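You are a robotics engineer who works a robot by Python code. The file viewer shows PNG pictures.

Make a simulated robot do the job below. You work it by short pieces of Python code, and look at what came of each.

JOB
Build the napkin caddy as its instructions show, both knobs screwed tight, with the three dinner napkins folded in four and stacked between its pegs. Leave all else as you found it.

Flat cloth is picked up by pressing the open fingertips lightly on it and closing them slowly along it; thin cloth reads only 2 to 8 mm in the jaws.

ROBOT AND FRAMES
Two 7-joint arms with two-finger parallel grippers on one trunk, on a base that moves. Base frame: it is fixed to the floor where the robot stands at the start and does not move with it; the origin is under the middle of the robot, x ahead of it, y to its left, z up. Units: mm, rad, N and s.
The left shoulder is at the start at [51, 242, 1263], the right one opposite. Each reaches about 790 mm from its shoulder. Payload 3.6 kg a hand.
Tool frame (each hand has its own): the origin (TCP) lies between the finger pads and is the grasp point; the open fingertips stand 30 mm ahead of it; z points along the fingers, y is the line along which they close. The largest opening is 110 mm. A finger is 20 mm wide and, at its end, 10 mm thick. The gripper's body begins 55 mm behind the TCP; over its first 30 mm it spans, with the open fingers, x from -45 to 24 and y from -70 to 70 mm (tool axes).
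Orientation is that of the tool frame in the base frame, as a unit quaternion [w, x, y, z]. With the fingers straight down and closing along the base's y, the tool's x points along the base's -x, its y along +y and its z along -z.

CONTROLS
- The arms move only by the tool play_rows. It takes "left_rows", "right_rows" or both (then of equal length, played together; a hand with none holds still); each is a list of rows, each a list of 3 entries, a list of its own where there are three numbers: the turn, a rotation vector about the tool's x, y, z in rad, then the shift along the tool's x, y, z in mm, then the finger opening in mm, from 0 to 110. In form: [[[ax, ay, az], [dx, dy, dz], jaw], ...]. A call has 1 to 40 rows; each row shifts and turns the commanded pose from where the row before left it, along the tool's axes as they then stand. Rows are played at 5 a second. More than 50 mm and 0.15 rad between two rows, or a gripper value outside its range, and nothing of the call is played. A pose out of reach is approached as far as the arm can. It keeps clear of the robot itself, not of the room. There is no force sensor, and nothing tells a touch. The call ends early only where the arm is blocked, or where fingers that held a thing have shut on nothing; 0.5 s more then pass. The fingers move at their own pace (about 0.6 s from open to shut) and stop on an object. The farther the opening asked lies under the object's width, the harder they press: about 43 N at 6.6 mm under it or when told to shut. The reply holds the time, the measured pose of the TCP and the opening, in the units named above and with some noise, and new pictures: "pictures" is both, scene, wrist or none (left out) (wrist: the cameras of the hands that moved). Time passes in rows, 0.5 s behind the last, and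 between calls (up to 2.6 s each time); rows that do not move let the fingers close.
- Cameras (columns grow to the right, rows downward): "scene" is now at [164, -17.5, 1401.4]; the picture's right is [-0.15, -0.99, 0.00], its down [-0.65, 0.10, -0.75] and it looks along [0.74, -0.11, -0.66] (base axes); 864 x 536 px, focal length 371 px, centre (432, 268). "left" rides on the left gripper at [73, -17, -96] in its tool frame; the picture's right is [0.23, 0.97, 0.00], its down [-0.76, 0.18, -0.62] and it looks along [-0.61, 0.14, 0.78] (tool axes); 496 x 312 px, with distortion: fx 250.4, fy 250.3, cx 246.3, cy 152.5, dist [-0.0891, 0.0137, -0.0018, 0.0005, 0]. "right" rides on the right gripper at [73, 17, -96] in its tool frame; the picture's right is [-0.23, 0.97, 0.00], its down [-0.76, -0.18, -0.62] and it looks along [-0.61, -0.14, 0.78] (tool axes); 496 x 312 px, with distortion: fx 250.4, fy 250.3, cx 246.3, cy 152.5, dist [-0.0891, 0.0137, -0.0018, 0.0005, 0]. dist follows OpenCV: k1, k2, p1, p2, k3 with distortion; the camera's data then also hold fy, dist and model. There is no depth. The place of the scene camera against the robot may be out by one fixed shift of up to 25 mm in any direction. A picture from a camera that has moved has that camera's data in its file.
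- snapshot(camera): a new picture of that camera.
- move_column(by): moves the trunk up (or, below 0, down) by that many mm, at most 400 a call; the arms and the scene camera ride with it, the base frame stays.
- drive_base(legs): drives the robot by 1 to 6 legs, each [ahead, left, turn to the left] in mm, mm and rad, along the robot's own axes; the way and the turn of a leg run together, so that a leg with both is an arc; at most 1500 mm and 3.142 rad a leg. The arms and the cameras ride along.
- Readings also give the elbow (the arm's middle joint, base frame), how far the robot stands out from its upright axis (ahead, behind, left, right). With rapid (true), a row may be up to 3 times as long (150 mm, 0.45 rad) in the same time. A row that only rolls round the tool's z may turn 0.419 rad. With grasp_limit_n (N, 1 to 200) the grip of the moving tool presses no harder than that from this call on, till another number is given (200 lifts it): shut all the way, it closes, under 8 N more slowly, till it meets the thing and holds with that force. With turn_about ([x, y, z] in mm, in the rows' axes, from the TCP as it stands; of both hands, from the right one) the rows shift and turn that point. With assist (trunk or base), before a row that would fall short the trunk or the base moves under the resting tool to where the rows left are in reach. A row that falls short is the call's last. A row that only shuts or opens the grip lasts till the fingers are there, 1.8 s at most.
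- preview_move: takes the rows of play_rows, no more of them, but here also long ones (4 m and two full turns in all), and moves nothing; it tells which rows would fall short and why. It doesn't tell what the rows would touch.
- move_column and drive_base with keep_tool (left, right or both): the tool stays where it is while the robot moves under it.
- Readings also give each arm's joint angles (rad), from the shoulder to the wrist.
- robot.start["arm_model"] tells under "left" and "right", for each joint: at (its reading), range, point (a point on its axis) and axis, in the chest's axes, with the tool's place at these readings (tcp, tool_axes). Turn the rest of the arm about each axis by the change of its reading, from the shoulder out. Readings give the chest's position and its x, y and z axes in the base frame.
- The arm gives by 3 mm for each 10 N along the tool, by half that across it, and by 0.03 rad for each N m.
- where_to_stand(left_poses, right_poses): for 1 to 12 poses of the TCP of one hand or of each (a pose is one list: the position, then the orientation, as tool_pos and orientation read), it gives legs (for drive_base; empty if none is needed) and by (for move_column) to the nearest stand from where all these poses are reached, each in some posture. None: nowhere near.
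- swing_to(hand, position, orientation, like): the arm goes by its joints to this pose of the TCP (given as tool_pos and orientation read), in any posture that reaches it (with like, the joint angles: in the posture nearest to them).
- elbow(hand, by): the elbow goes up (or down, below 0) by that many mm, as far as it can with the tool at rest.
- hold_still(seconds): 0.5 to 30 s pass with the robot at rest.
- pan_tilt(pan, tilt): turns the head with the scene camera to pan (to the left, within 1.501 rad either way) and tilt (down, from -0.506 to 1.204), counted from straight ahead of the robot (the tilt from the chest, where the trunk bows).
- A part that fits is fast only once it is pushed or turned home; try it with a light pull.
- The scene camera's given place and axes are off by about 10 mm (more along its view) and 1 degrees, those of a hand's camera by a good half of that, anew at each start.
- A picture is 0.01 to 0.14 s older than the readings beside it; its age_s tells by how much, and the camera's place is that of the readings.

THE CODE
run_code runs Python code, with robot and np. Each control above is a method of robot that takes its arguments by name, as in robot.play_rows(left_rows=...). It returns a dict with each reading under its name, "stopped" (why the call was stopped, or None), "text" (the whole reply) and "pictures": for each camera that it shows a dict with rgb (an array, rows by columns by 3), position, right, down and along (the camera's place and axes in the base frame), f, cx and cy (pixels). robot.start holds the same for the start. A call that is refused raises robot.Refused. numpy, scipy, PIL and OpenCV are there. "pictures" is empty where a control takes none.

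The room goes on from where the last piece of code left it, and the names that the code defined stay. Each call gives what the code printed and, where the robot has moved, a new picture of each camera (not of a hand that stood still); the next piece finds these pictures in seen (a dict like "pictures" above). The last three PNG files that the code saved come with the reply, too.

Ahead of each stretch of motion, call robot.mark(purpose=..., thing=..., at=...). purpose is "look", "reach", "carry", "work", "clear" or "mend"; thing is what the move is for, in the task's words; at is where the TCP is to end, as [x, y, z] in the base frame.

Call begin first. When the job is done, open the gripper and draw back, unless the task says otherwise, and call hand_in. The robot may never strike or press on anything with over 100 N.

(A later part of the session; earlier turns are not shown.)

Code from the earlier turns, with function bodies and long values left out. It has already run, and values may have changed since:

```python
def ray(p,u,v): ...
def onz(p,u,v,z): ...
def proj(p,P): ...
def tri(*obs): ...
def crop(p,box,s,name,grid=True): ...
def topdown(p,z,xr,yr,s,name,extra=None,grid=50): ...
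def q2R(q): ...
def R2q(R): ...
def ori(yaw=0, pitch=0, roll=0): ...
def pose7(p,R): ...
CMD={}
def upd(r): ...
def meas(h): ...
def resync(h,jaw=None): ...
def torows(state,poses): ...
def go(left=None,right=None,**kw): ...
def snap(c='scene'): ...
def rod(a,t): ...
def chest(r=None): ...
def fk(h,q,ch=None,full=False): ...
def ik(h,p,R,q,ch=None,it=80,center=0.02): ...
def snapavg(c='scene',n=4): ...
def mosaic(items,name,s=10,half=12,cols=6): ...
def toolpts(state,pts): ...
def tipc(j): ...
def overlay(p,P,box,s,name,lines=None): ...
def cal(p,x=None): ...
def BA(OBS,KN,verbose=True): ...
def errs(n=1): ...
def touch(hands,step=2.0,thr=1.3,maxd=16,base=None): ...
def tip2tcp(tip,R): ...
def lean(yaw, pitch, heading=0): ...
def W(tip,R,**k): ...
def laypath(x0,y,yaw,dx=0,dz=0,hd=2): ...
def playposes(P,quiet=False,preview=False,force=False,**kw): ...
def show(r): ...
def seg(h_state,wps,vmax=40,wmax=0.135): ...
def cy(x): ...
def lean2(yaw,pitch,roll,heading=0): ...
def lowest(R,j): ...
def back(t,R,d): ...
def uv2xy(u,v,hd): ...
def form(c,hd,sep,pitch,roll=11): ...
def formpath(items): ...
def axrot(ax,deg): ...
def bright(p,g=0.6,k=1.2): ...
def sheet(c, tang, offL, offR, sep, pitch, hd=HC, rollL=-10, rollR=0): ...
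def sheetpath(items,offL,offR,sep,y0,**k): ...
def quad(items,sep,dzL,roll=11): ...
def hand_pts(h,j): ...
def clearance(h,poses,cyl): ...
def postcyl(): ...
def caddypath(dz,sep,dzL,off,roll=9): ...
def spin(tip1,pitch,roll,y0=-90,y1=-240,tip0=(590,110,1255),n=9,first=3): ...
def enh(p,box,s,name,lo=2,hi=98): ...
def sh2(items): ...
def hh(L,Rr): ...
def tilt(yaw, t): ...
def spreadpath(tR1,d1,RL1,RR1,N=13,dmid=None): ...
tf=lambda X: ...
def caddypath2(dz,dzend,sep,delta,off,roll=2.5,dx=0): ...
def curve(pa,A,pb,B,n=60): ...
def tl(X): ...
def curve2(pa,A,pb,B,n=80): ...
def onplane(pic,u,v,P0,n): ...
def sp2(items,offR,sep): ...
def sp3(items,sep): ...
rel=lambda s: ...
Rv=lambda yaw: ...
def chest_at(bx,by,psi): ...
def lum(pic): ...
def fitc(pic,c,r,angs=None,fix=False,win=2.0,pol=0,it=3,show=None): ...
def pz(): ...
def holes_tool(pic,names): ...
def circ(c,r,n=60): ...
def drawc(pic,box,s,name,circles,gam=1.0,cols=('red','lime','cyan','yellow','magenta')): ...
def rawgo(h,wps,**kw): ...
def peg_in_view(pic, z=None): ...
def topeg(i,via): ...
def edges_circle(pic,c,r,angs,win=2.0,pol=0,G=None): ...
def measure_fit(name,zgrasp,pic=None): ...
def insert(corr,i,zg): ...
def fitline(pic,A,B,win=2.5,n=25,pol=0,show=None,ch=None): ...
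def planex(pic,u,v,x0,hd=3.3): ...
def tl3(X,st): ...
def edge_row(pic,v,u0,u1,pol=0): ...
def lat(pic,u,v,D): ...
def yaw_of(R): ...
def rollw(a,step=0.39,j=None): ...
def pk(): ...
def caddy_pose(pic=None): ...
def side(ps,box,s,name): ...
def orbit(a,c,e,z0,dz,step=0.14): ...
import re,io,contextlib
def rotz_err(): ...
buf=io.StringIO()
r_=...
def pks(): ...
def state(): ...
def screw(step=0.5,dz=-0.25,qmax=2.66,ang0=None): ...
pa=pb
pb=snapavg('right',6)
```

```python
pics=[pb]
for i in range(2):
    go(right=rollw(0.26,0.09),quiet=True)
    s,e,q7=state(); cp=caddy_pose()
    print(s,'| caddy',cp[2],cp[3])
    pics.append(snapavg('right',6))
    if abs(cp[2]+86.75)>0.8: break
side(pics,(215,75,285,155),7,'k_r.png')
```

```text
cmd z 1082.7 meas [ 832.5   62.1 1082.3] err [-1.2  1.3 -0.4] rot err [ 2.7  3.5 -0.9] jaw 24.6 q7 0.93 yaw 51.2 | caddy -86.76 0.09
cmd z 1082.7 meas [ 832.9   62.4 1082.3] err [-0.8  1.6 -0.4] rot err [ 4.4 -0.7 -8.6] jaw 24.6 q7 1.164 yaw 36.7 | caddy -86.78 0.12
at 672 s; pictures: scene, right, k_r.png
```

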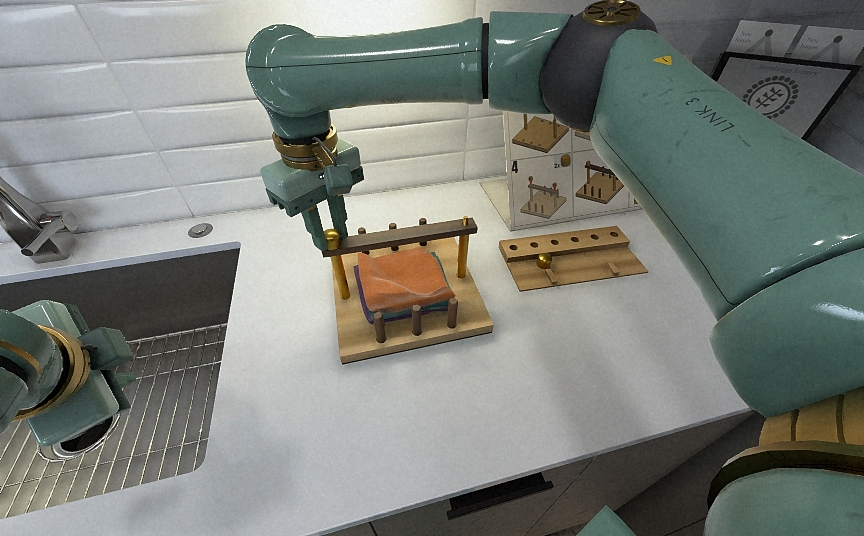

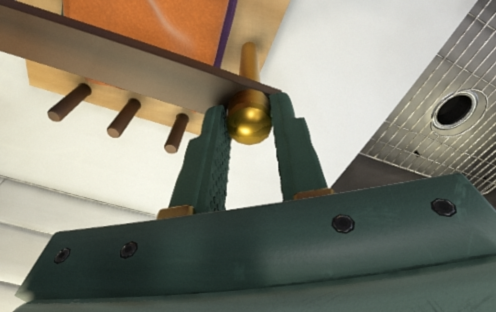

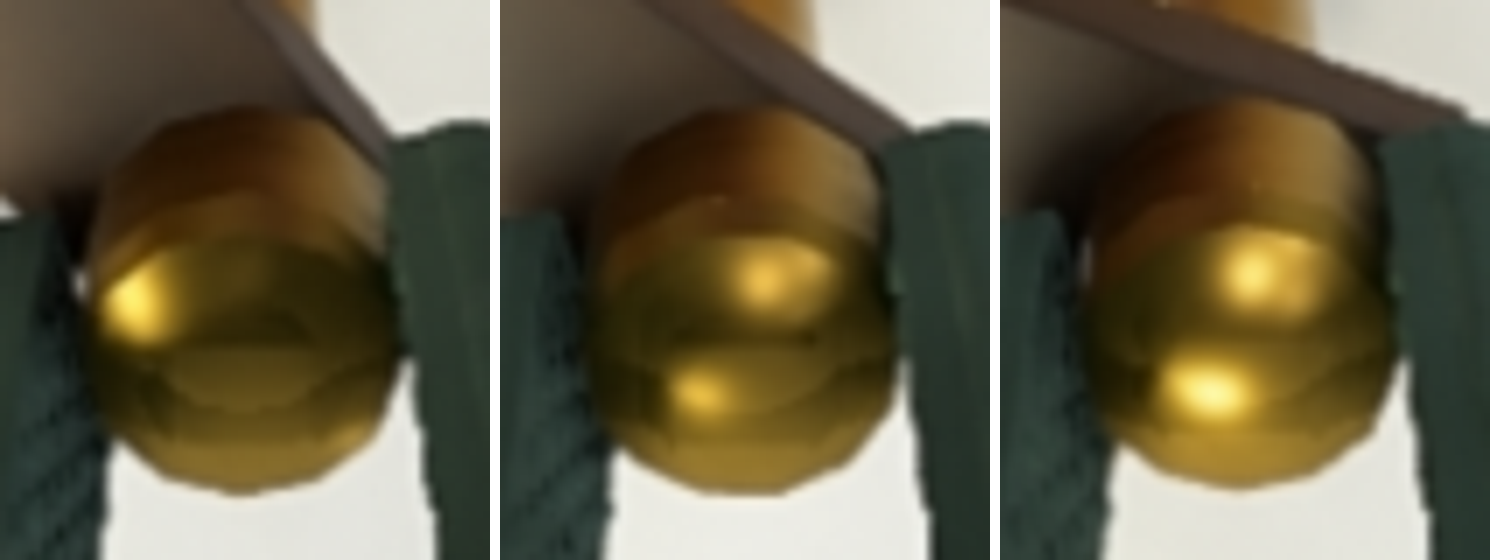

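```python
robot.mark(purpose="clear", thing="knob", at=[830,57,1110])
go(right=[dict(j=34,n=1),dict(p=[832,60,1109],n=2)],quiet=True)
print(pks())
robot.mark(purpose="reach", thing="knob", at=[861,-301,953])
wps=[dict(p=[835,-90,1110],R=ori(105),j=32),dict(p=[850,-235,1105],R=ori(160)),dict(p=[861,-297,1040],R=ori(180)),dict(p=[861,-301,990],n=3)]
go(right=wps,preview=True)
```

```text
cmd z 1109.0 meas [ 832.    60.9 1108.8] err [ 0.   0.9 -0.2] rot err [ 6.3 -0.  -0.4] jaw 34.5 q7 1.194 yaw 36.3
every row is in reach
at 673 s; pictures: scene, right
```

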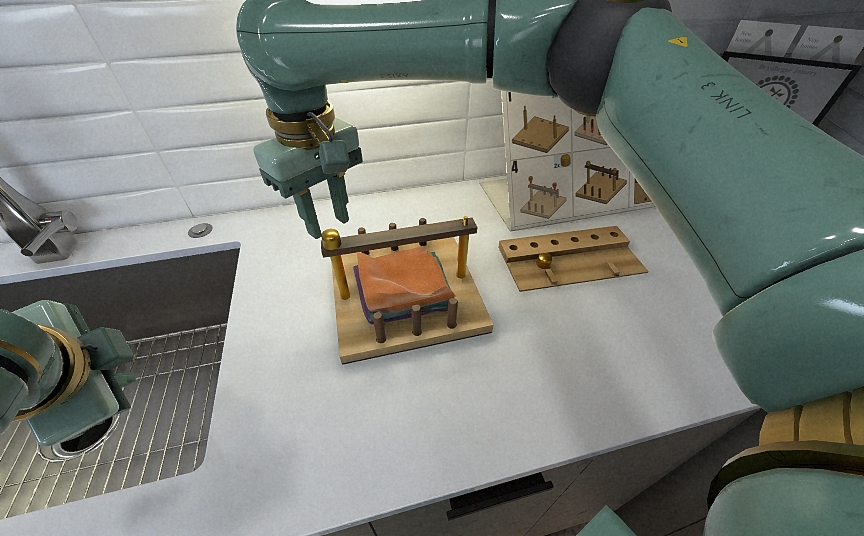

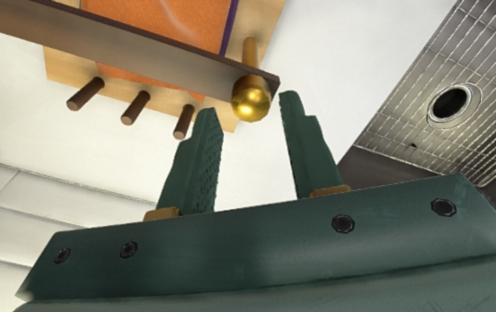

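```python
wps=[dict(p=[812,40,1111],R=ori(46),j=32),dict(p=[815,-90,1110],R=ori(105)),dict(p=[845,-235,1105],R=ori(160)),dict(p=[861,-297,1040],R=ori(180)),dict(p=[861,-301,990],n=3)]
go(right=wps)
print(pks())
pk2=snapavg('right',4)
crop(pk2,(190,40,310,170),7,'k_r.png')
```

```text
left [ 675.3  293.8 1050.4] open 21.6 err [ 0.6 -0.9 -0.4] ang 0.002 q [1.751, 0.541, -1.866, 2.03, 1.346, -1.538, 0.585] elb [412.8, 483.0, 1280.0]
right [ 860.2 -300.8  990.9] open 31.5 err [-0.8  0.2  0.9] ang 0.009 q [1.229, 1.358, -1.312, 1.545, 1.993, -1.682, -2.026] elb [608.2, -435.9, 1230.8]
t 678.2 stopped None
cmd z 990.0 meas [ 860.2 -300.8  990.9] err [-0.8  0.2  0.9] rot err [-2.  6.  6.] jaw 31.5 q7 -2.026 yaw 179.7
at 678 s; pictures: scene, right, k_r.png
```

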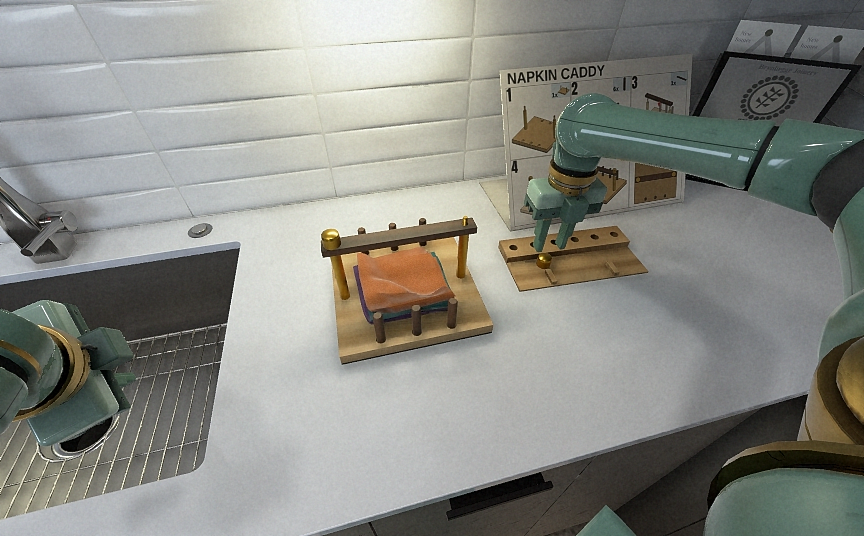

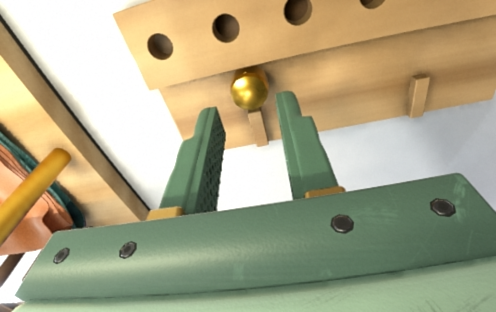

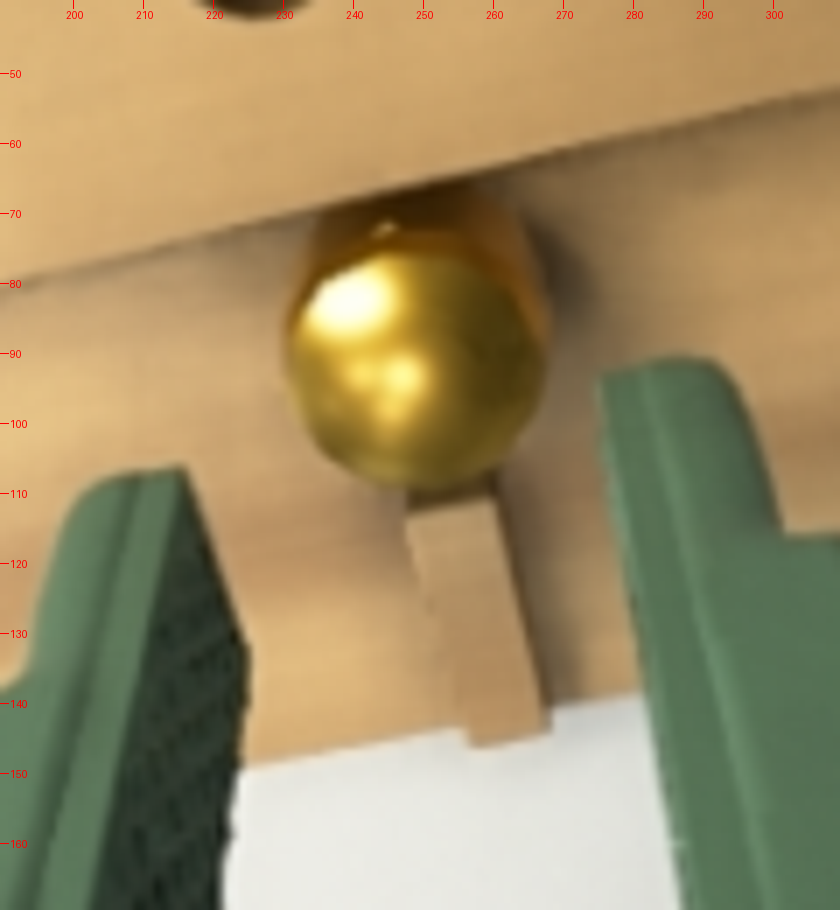

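```python
import cv2
Kc=np.array([[250.4,0,246.3],[0,250.3,152.5],[0,0,1]]); Dc=np.array([-0.0891,0.0137,-0.0018,0.0005,0])
cp_=np.array([73,17,-96.]); Rr=np.array([[-0.23,0.97,0],[-0.76,-0.18,-0.62],[-0.61,-0.14,0.78]])
u_,s_,vt_=np.linalg.svd(Rr); Rr=u_@vt_
def tray(u,v):
    n=cv2.undistortPoints(np.array([[[u,v]]],float),Kc,Dc)[0,0]
    return Rr.T@np.array([n[0],n[1],1])
def ttz(u,v,z):
    d=tray(u,v); return cp_+d*(z-cp_[2])/d[2]
for z in (18,20,22,24):
    a=ttz(249.5,123.3,z); l=ttz(226.8,124,z); r_=ttz(272,122,z); b=ttz(249.5,145,z)
    a2=ttz(249,90.5,z+41.5); l2=ttz(230.2,90,z+41.5); r2=ttz(268,87,z+41.5); b2=ttz(249.5,109,z+41.5)
    print(z,a.round(1),np.linalg.norm(l-r_).round(1),b.round(1),'|',a2.round(1),np.linalg.norm(l2-r2).round(1),b2.round(1))
```

```text
18 [ 3.4  2.6 18. ] 24.1 [-10.7  -0.6  18. ] | [ 3.1  2.7 59.5] 25.1 [-10.5  -0.1  59.5]
20 [ 2.2  2.3 20. ] 24.5 [-12.2  -1.   20. ] | [ 2.2  2.5 61.5] 25.5 [-11.6  -0.3  61.5]
22 [ 1.   2.1 22. ] 25.0 [-13.6  -1.3  22. ] | [ 1.4  2.3 63.5] 25.8 [-12.6  -0.5  63.5]
24 [-0.3  1.8 24. ] 25.4 [-15.1  -1.6  24. ] | [ 0.5  2.1 65.5] 26.1 [-13.7  -0.8  65.5]
at 678 s; pictures: none, as the robot has not moved
```

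```python
go(right=[dict(p=[861.4,-301.2,962],n=2),dict(p=[861.4,-301.2,952.6],n=2),dict(j=0,n=1)])
print(pks())
pk3=snapavg('right',4)
side([pk3,pics[0]],(210,70,290,155),8,'k_r.png')
```

```text
left [ 675.3  293.8 1050.3] open 21.6 err [ 0.6 -0.9 -0.5] ang 0.002 q [1.749, 0.539, -1.868, 2.03, 1.344, -1.536, 0.585] elb [413.1, 482.0, 1281.0]
right [ 861.  -301.2  953.6] open 25.1 err [-0.4  0.   1. ] ang 0.007 q [1.203, 1.326, -1.388, 1.496, 1.932, -1.548, -2.093] elb [612.9, -430.9, 1223.1]
t 679.9 stopped None
cmd z 952.6 meas [ 861.  -301.2  953.6] err [-0.4  0.   1. ] rot err [0. 4. 6.] jaw 25.1 q7 -2.093 yaw 179.7
at 680 s; pictures: scene, right, k_r.png
```

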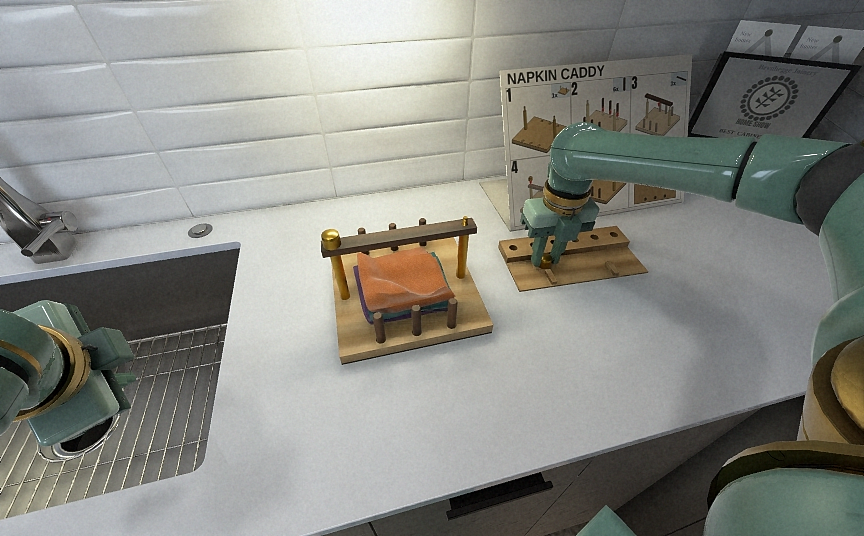

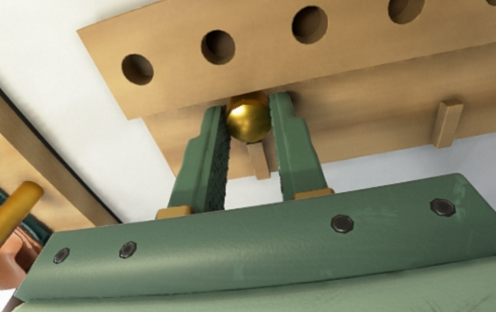

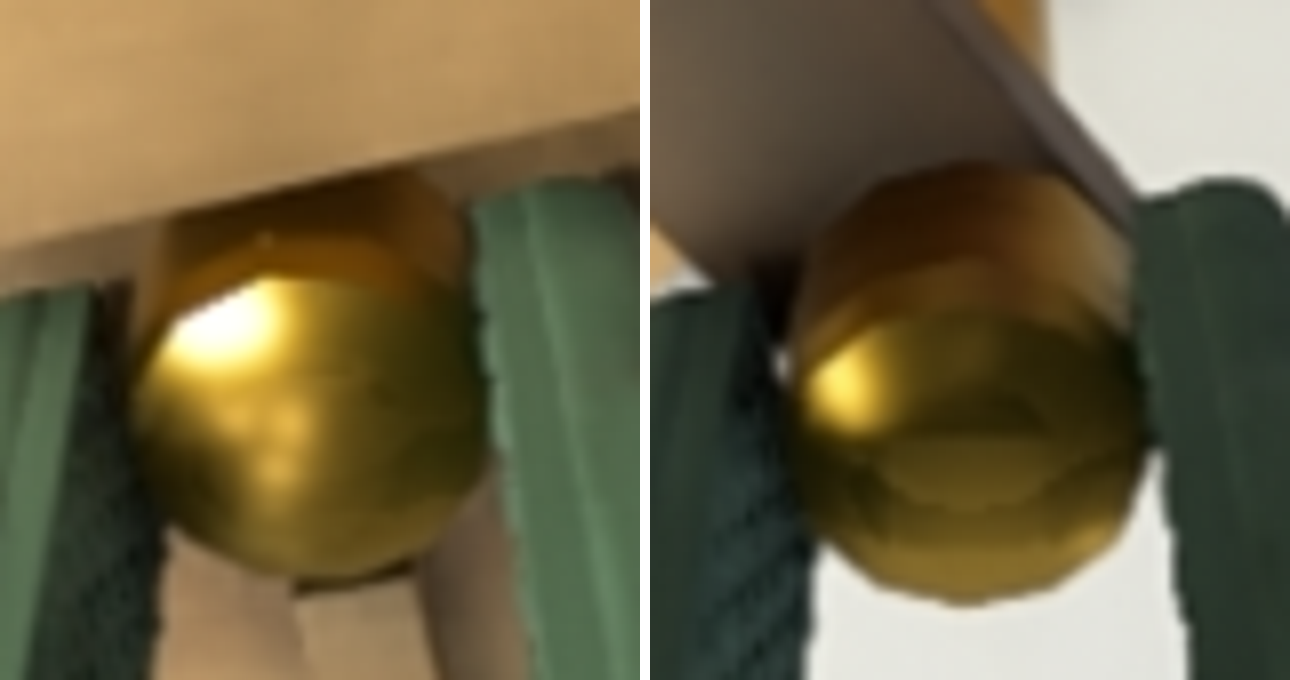

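```python
robot.mark(purpose="carry", thing="knob", at=[846,-138,1087])
wps=[dict(p=[860.5,-301,985],n=3),dict(p=[852,-265,1075],R=ori(190)),dict(p=[842,-205,1108],R=ori(210)),dict(p=[836.5,-150,1108],R=ori(228))]
go(right=wps,preview=True)
go(right=wps)
print(pks())
ph=snapavg('right',6); sh=snapavg('scene',6)
crop(ph,(190,30,310,160),7,'k_r.png')
crop(sh,(435,170,505,245),12,'k_s.png')
```

```text
every row is in reach
left [ 675.5  294.1 1050.2] open 21.6 err [ 0.8 -0.6 -0.6] ang 0.002 q [1.751, 0.539, -1.866, 2.03, 1.346, -1.538, 0.585] elb [412.9, 483.1, 1280.0]
right [ 835.8 -148.5 1108.2] open 25.1 err [-0.7  1.5  0.2] ang 0.004 q [1.522, 1.114, -1.278, 1.74, 2.293, -2.171, -2.19] elb [663.1, -377.0, 1249.0]
t 682.7 stopped None
cmd z 1108.0 meas [ 835.8 -148.5 1108.2] err [-0.7  1.5  0.2] rot err [-3.5  2.8 -0.1] jaw 25.1 q7 -2.19 yaw -132.0
at 683 s; pictures: scene, right, k_r.png, k_s.png
```

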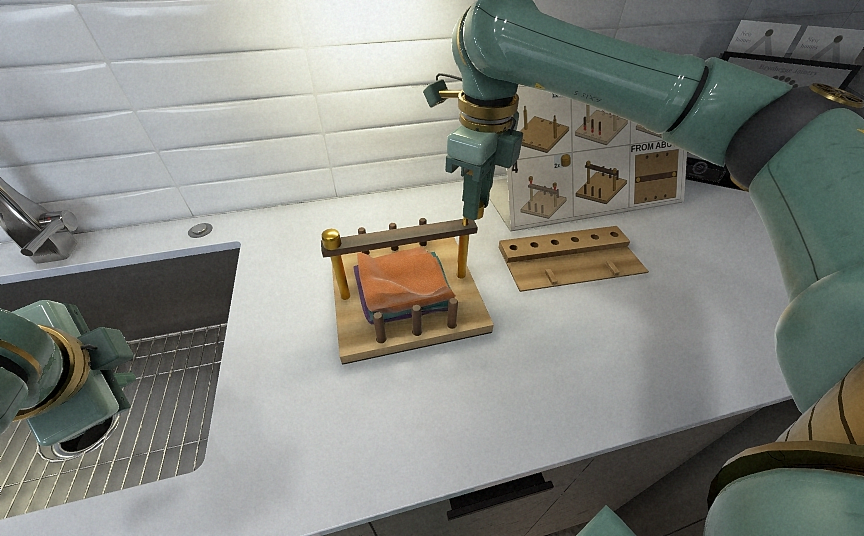

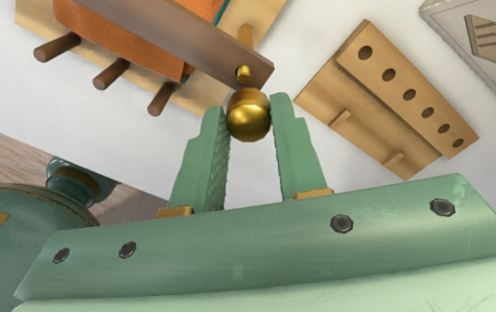

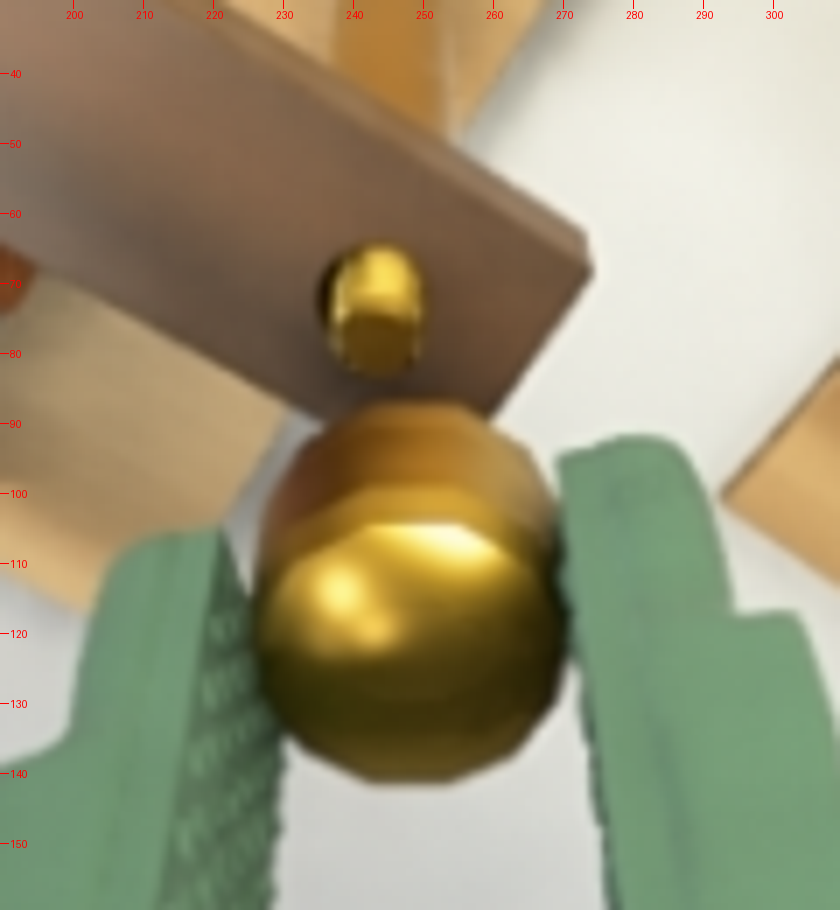

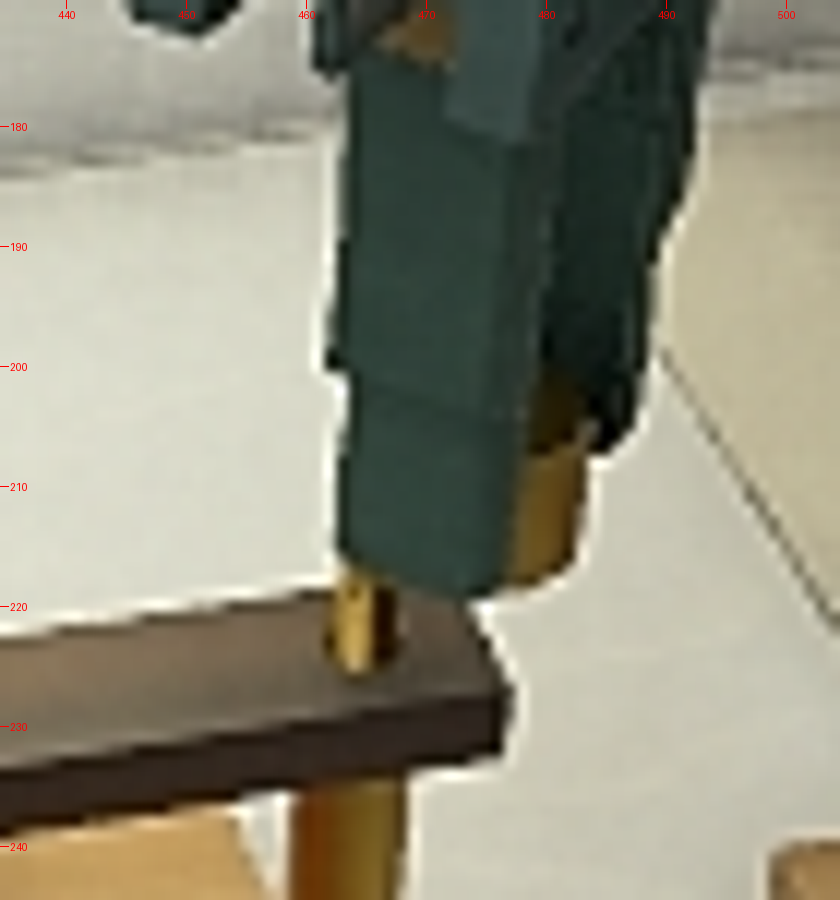

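```python
Rm=CMD['right'][1].as_matrix()
for zb in (39,41,43):
    foot=ttz(248,86.6,zb)
    ztop=zb-17.5
    l=ttz(225.7,120,ztop); r_=ttz(270.3,117,ztop); far=ttz(248,141.5,ztop-2)
    mid=(l+r_)/2
    dirc=(cp_-mid)[:2]; dirc/=np.linalg.norm(dirc)
    ax=foot[:2]-12.7*dirc
    for gap in (8,9.7,11.5):
        st=ttz(243.3,78.9,zb+gap)
        d=np.r_[st[:2]-ax,0]
        print(zb,gap,'axis',ax.round(1),'mid',mid.round(1),np.linalg.norm(l-r_).round(1),'stud',st.round(1),'d tool',d.round(1),'-> meas',(np.array([835.8,-148.5,0])+Rm@d).round(1))
```

```text
39 8 axis [2.4 1.8] mid [ 4.4  2.  21.5] 24.3 stud [16.8  2.2 47. ] d tool [14.4  0.4  0. ] -> meas [ 845.7 -138.1    0. ]
39 9.7 axis [2.4 1.8] mid [ 4.4  2.  21.5] 24.3 stud [16.1  2.  48.7] d tool [13.7  0.2  0. ] -> meas [ 845.1 -138.4    0. ]
39 11.5 axis [2.4 1.8] mid [ 4.4  2.  21.5] 24.3 stud [15.4  1.8 50.5] d tool [13.  0.  0.] -> meas [ 844.5 -138.8    0. ]
41 8 axis [1.6 1.6] mid [ 3.3  1.7 23.5] 24.7 stud [16.  2. 49.] d tool [14.4  0.3  0. ] -> meas [ 845.7 -138.     0. ]
41 9.7 axis [1.6 1.6] mid [ 3.3  1.7 23.5] 24.7 stud [15.3  1.8 50.7] d tool [13.8  0.2  0. ] -> meas [ 845.1 -138.4    0. ]
41 11.5 axis [1.6 1.6] mid [ 3.3  1.7 23.5] 24.7 stud [14.6  1.6 52.5] d tool [13.1 -0.   0. ] -> meas [ 844.5 -138.8    0. ]
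43 8 axis [0.7 1.4] mid [ 2.1  1.4 25.5] 25.1 stud [15.2  1.8 51. ] d tool [14.5  0.3  0. ] -> meas [ 845.8 -137.9    0. ]
43 9.7 axis [0.7 1.4] mid [ 2.1  1.4 25.5] 25.1 stud [14.6  1.6 52.7] d tool [13.9  0.1  0. ] -> meas [ 845.2 -138.3    0. ]
43 11.5 axis [0.7 1.4] mid [ 2.1  1.4 25.5] 25.1 stud [13.9  1.4 54.5] d tool [13.1 -0.   0. ] -> meas [ 844.6 -138.7    0. ]
at 683 s; pictures: none, as the robot has not moved
```

```python
go(right=[dict(p=[845.0,-140.3,1105],n=2),dict(p=[846.1,-139.3,1101],n=2),dict(p=[846.1,-139.3,1093],n=4)],quiet=True)
print(pks())
ph2=snapavg('right',4); sh2=snapavg('scene',4)
crop(ph2,(190,30,310,160),7,'k_r.png')
print(caddy_pose())
```

```text
cmd z 1093.0 meas [ 845.  -138.3 1093.5] err [-1.1  1.   0.5] rot err [-2.4  5.5  3.5] jaw 25.1 q7 -2.218 yaw -132.2
(array([720.61,  57.92, 909.5 ]), array([ 732.65, -157.76,  909.5 ]), -86.81, 0.15)
at 685 s; pictures: scene, right, k_r.png
```

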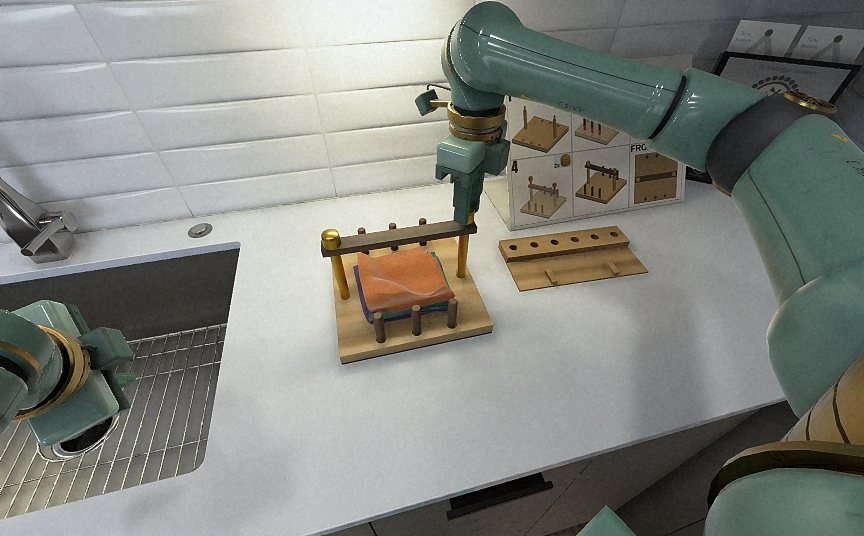

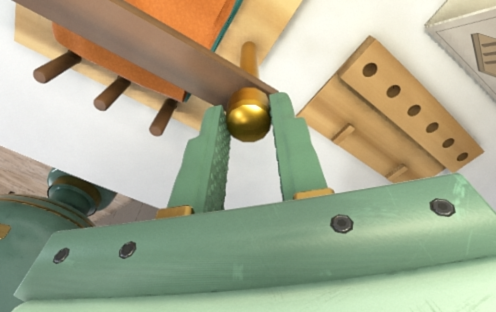

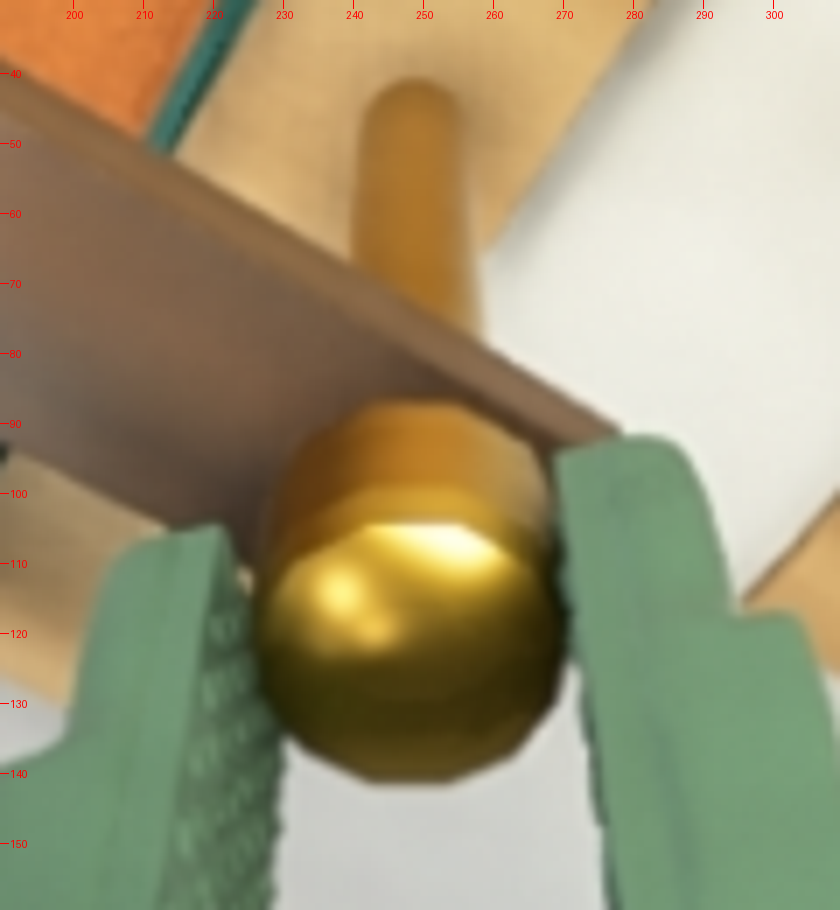

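```python
go(right=[dict(p=[846.1,-139.3,1085.5],n=4)],quiet=True)
print(pks())
ph3=snapavg('right',4)
side([ph2,ph3],(210,60,290,155),8,'k_r.png')
print(caddy_pose())
```

```text
cmd z 1085.5 meas [ 845.1 -138.6 1089.6] err [-1.   0.7  4.1] rot err [0.2 4.5 3.5] jaw 25.1 q7 -2.229 yaw -132.2
(array([720.57,  57.92, 909.5 ]), array([ 732.76, -157.75,  909.5 ]), -86.77, 0.11)
at 686 s; pictures: scene, right, k_r.png
```

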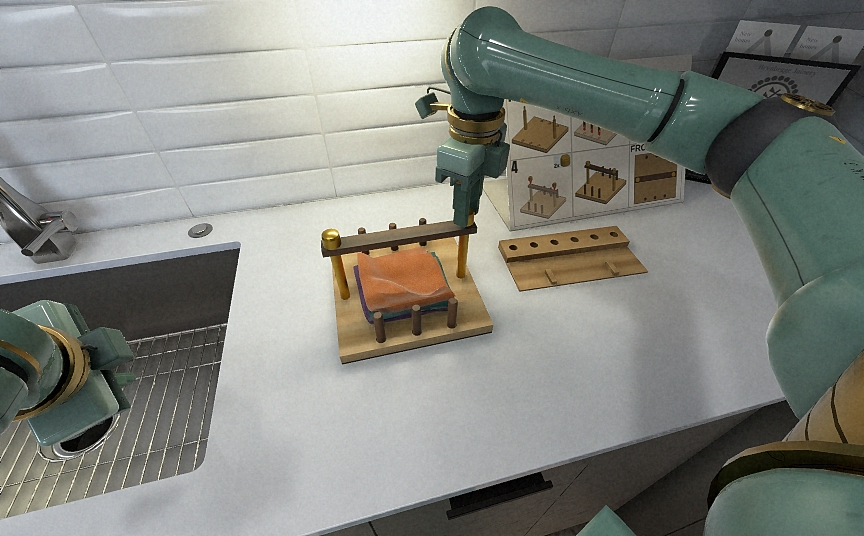

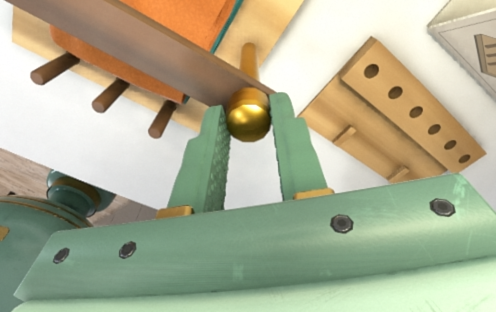

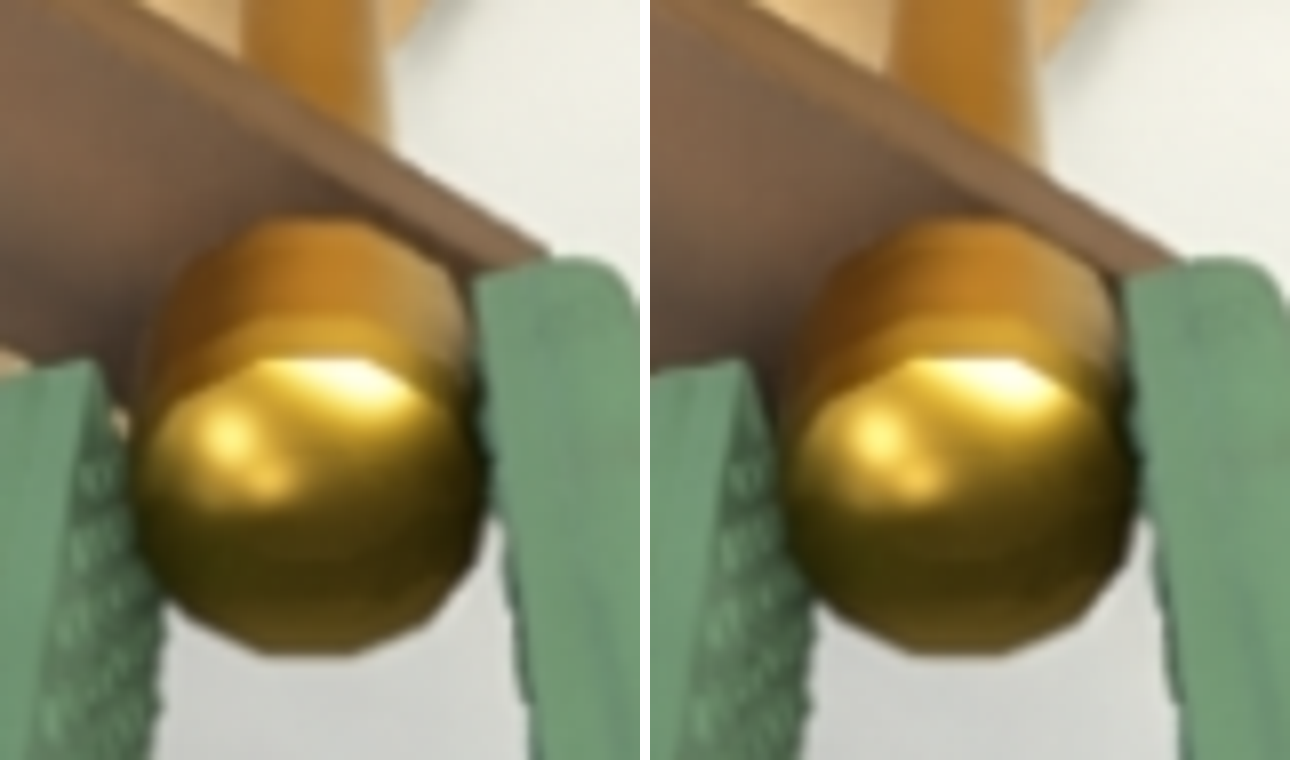

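```python
robot.mark(purpose="work", thing="knob", at=[846,-139,1084])
go(right=[dict(p=[846.1,-139.4,1086.3],n=1)]+rollw(2.6,0.38))
print(pks())
ph4=snapavg('right',4)
side([ph3,ph4],(210,60,290,155),8,'k_r.png')
print(caddy_pose())
```

```text
left [ 675.2  294.5 1050.2] open 21.6 err [ 0.5 -0.2 -0.6] ang 0.000 q [1.749, 0.539, -1.868, 2.03, 1.344, -1.536, 0.585] elb [413.0, 481.9, 1281.0]
right [ 845.3 -136.6 1088.9] open 25.1 err [-0.8  2.8  2.6] ang 0.008 q [1.759, 1.079, -1.656, 1.691, 2.224, -1.909, 0.26] elb [669.0, -367.9, 1278.2]
t 687.8 stopped None
cmd z 1086.3 meas [ 845.3 -136.6 1088.9] err [-0.8  2.8  2.6] rot err [ 7.4  3.5 -1.7] jaw 25.1 q7 0.26 yaw 79.1
(array([720.58,  57.92, 909.5 ]), array([ 732.65, -157.76,  909.5 ]), -86.8, 0.15)
at 688 s; pictures: scene, right, k_r.png
```

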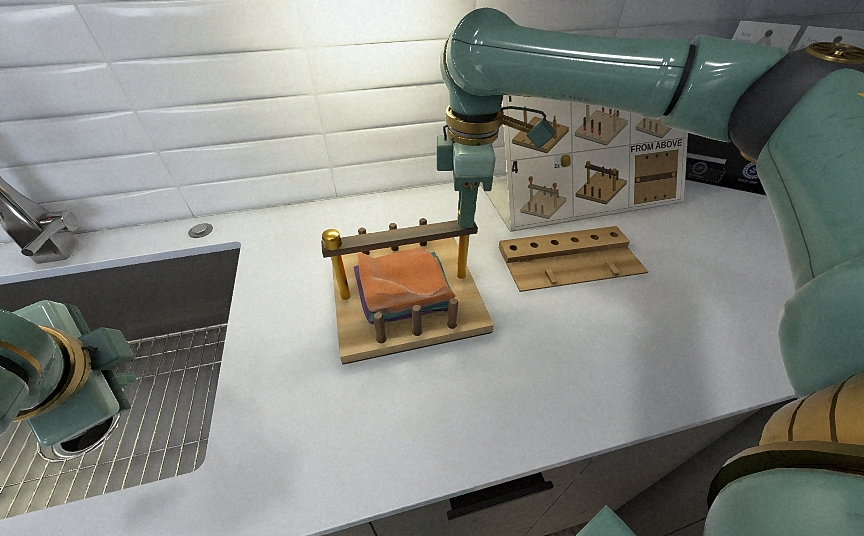

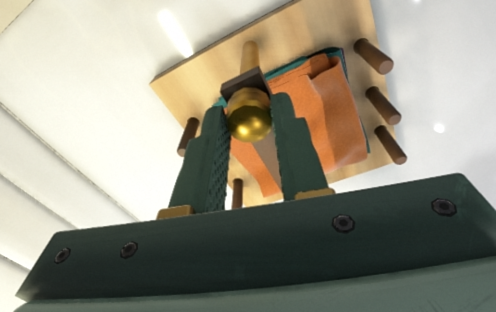

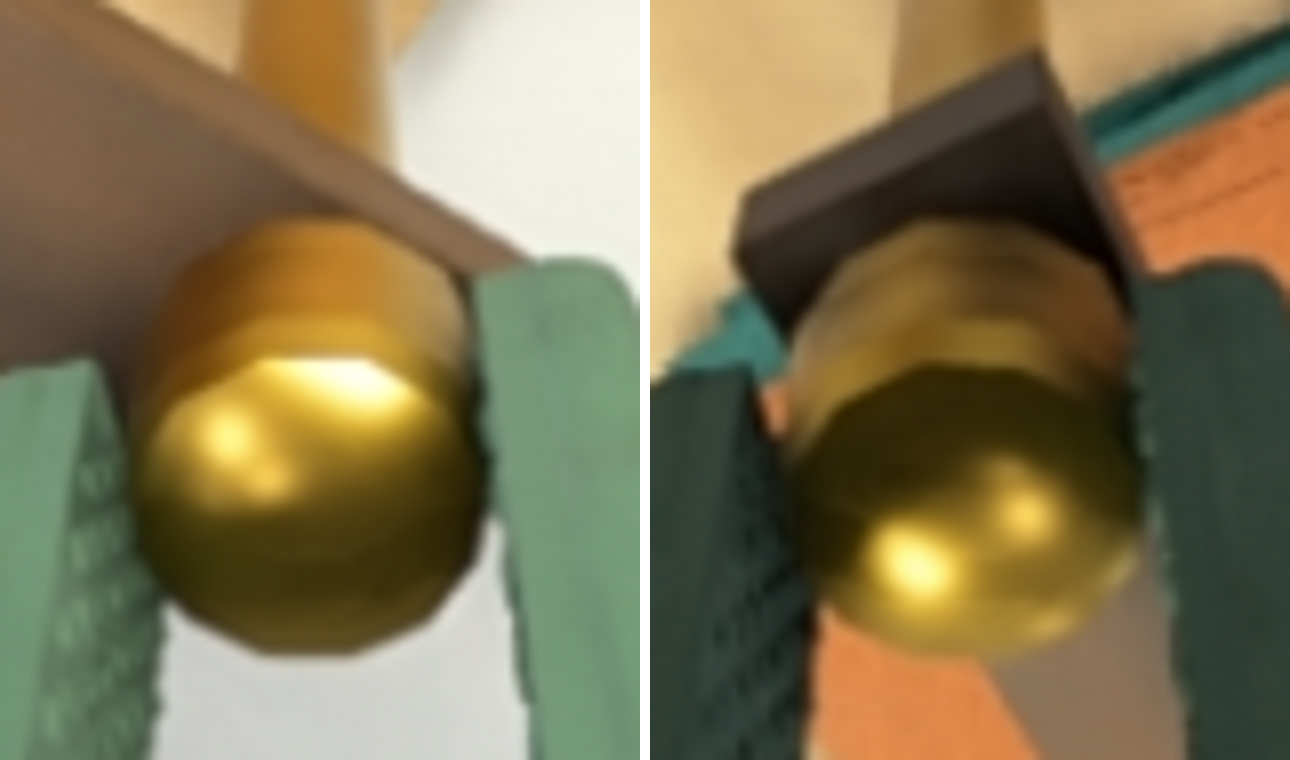

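```python
go(right=[dict(p=[846.3,-138.5,1086.0],n=1)]+rollw(2.45,0.38))
print(pks())
ph5=snapavg('right',4)
side([ph4,ph5],(210,60,290,155),8,'k_r.png')
print(caddy_pose())
```

```text
left [ 674.9  293.9 1050.6] open 21.6 err [ 0.2 -0.8 -0.2] ang 0.000 q [1.747, 0.539, -1.868, 2.028, 1.34, -1.536, 0.585] elb [413.0, 481.9, 1281.0]
right [ 845.4 -137.8 1087.7] open 25.1 err [-0.9  0.7  1.7] ang 0.010 q [2.012, 1.04, -2.009, 1.682, 2.255, -1.721, 2.609] elb [668.1, -362.0, 1314.9]
t 689.8 stopped None
cmd z 1086.0 meas [ 845.4 -137.8 1087.7] err [-0.9  0.7  1.7] rot err [ 3.8 -9.2  2.6] jaw 25.1 q7 2.609 yaw -61.5
(array([720.63,  57.92, 909.5 ]), array([ 732.69, -157.76,  909.5 ]), -86.8, 0.08)
at 690 s; pictures: scene, right, k_r.png
```

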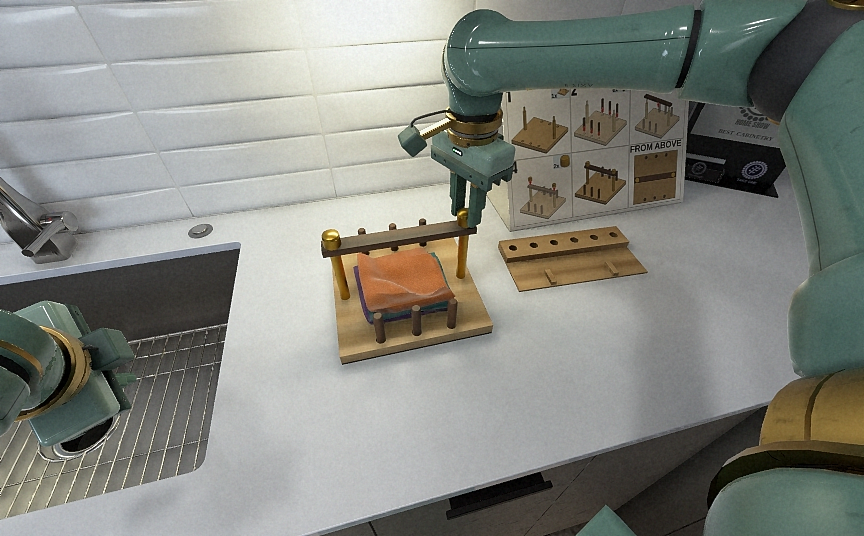

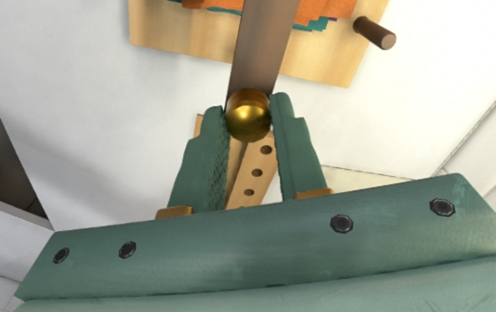

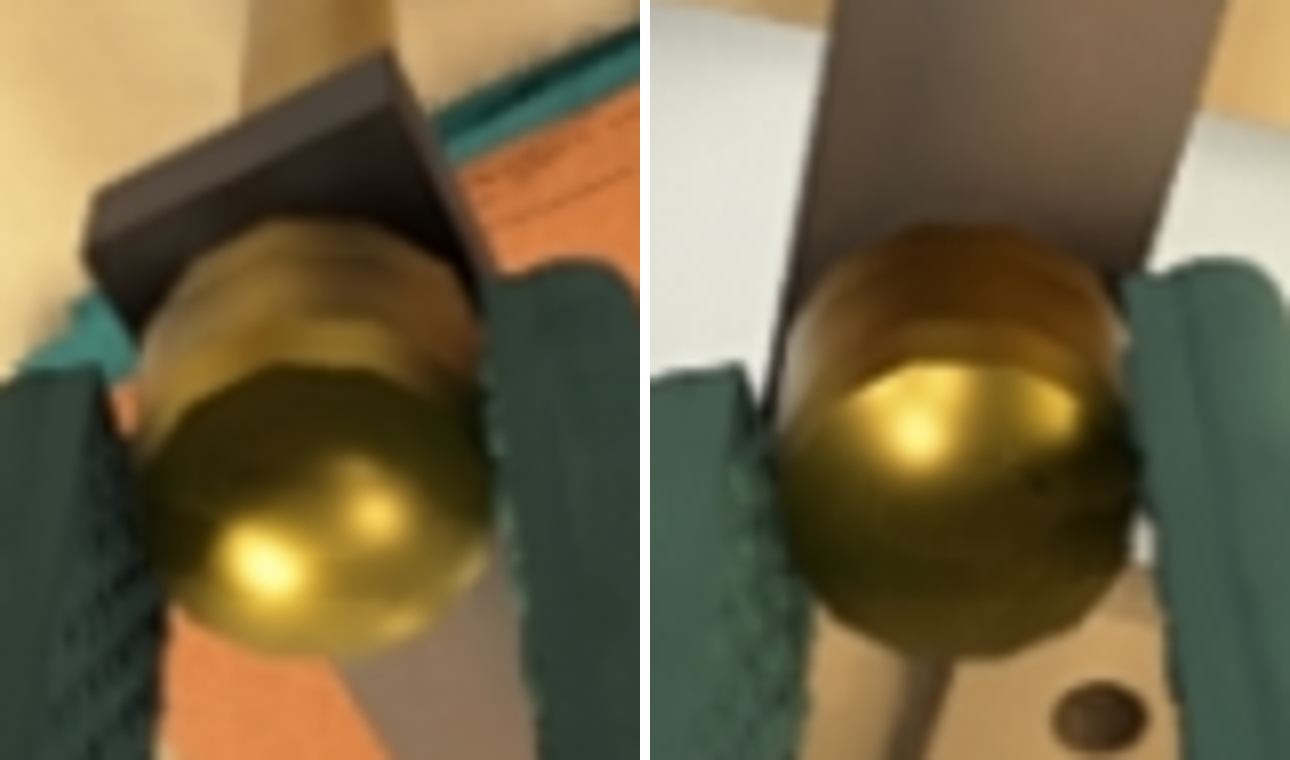

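```python
def regrip(c,z_open,z_new,back=5.5):
    go(right=[dict(p=[c[0],c[1],z_open],n=1),dict(j=36,n=1),dict(p=[c[0],c[1],z_new],n=1)]+rollw(-back,0.41),quiet=True)
    print(pks())
    po=snapavg('right',4)
    go(right=[dict(j=0,n=1),dict(d=[0,0,-1.6],n=1)],quiet=True)
    print(pks())
    return po
def turn(parts,dz=-0.35):
    a0=caddy_pose()[2]
    for a in parts:
        go(right=[dict(d=[0,0,dz*a],n=1)]+rollw(a,0.38),quiet=True)
        s,e,q7=state(); cp=caddy_pose()
        print(s,'| caddy',cp[2],cp[3])
        if e[2]<-5.5 or abs(cp[2]-a0)>0.8: return 'stop'
    return 'end'
po1=regrip((846.3,-138.6),1087.2,1087.4)
pa=snapavg('right',4)
print(turn([2.75,2.75]))
pb=snapavg('right',4)
side([pa,pb],(210,70,290,155),8,'k_r.png')
```

```text
cmd z 1087.4 meas [ 845.8 -137.6 1087.3] err [-0.5  1.  -0.1] rot err [-1.2  1.6 -3.6] jaw 36.1 q7 -2.658 yaw -106.0
cmd z 1085.8 meas [ 845.9 -138.1 1087.4] err [-0.4  0.5  1.6] rot err [-1.2  1.6  5.2] jaw 25.1 q7 -2.651 yaw -106.5
cmd z 1084.8 meas [ 845.3 -137.2 1086.2] err [-1.    1.4   1.36] rot err [4.2 1.6 6.7] jaw 25.1 q7 -0.026 yaw 95.8 | caddy -86.8 0.13
cmd z 1083.9 meas [ 845.1 -137.6 1085.1] err [-1.2   1.    1.22] rot err [ 1.4 -5.5  8.8] jaw 25.1 q7 2.615 yaw -61.8 | caddy -86.79 0.14
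end
at 699 s; pictures: scene, k_r.png
```

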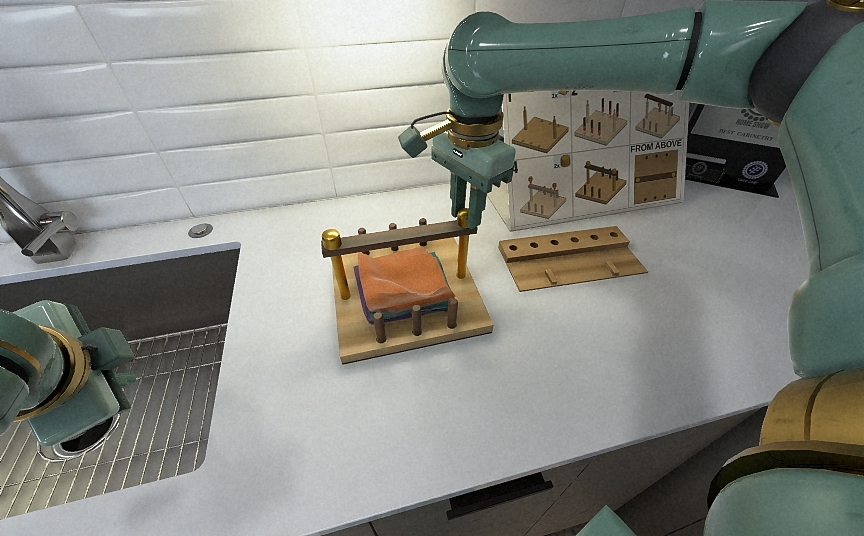

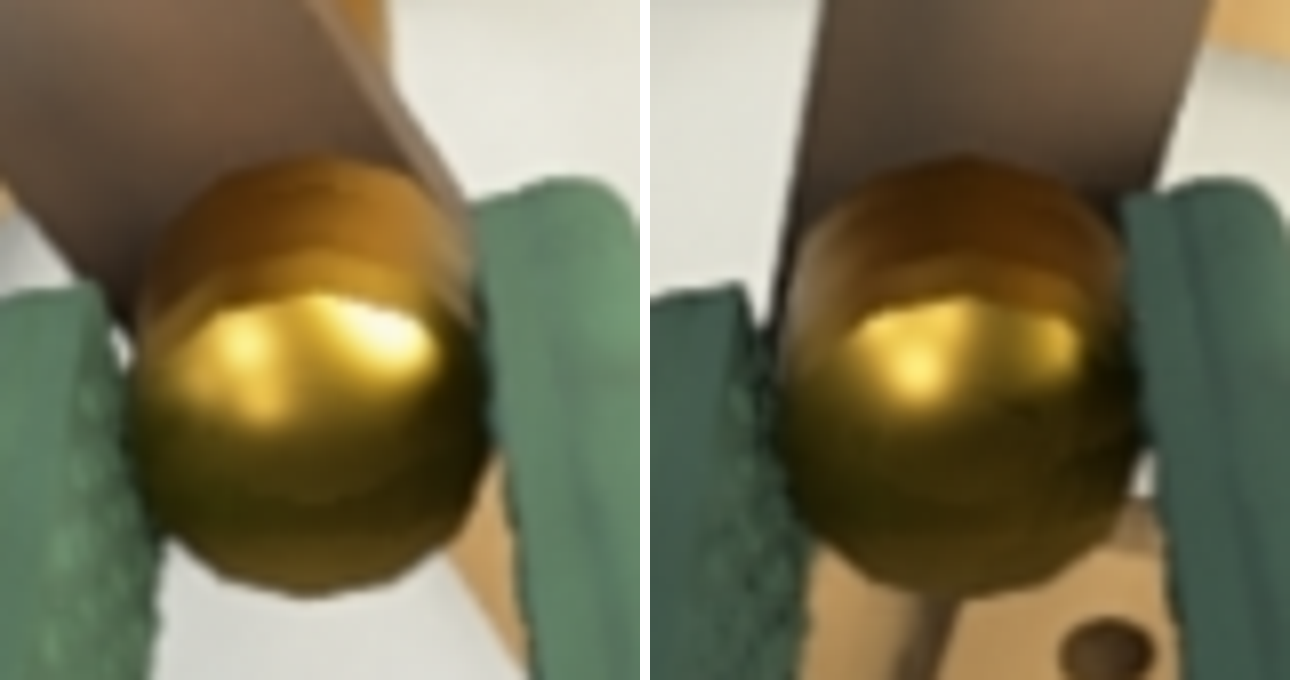

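```python
po2=regrip((846.3,-138.6),1084.8,1086.3)
pa=snapavg('right',4)
print(turn([2.2,1.8,1.5],dz=-0.4))
pb=snapavg('right',4)
side([pa,pb],(210,70,290,155),8,'k_r.png')
side([po1,po2],(200,50,300,155),7,'k_o.png')
```

```text
cmd z 1086.3 meas [ 845.  -137.3 1086.9] err [-1.3  1.3  0.6] rot err [-8.4  1.2  0.8] jaw 36.1 q7 -2.644 yaw -106.3
cmd z 1084.7 meas [ 845.6 -137.9 1086. ] err [-0.7  0.7  1.3] rot err [-8.4  1.2  0.8] jaw 25.1 q7 -2.646 yaw -106.3
cmd z 1083.8 meas [ 845.3 -137.4 1085. ] err [-1.    1.2   1.18] rot err [-0.9  7.2  6.1] jaw 25.1 q7 -0.552 yaw 127.4 | caddy -86.8 0.13
cmd z 1083.1 meas [ 845.1 -137.2 1084.6] err [-1.2  1.4  1.5] rot err [ 6.7 -2.6  8.3] jaw 25.1 q7 1.175 yaw 24.1 | caddy -86.75 0.1
cmd z 1082.5 meas [ 845.  -137.1 1084.1] err [-1.3  1.5  1.6] rot err [ 3.8 -9.2  6.1] jaw 25.1 q7 2.618 yaw -61.7 | caddy -86.83 0.14
end
at 709 s; pictures: scene, k_r.png, k_o.png
```

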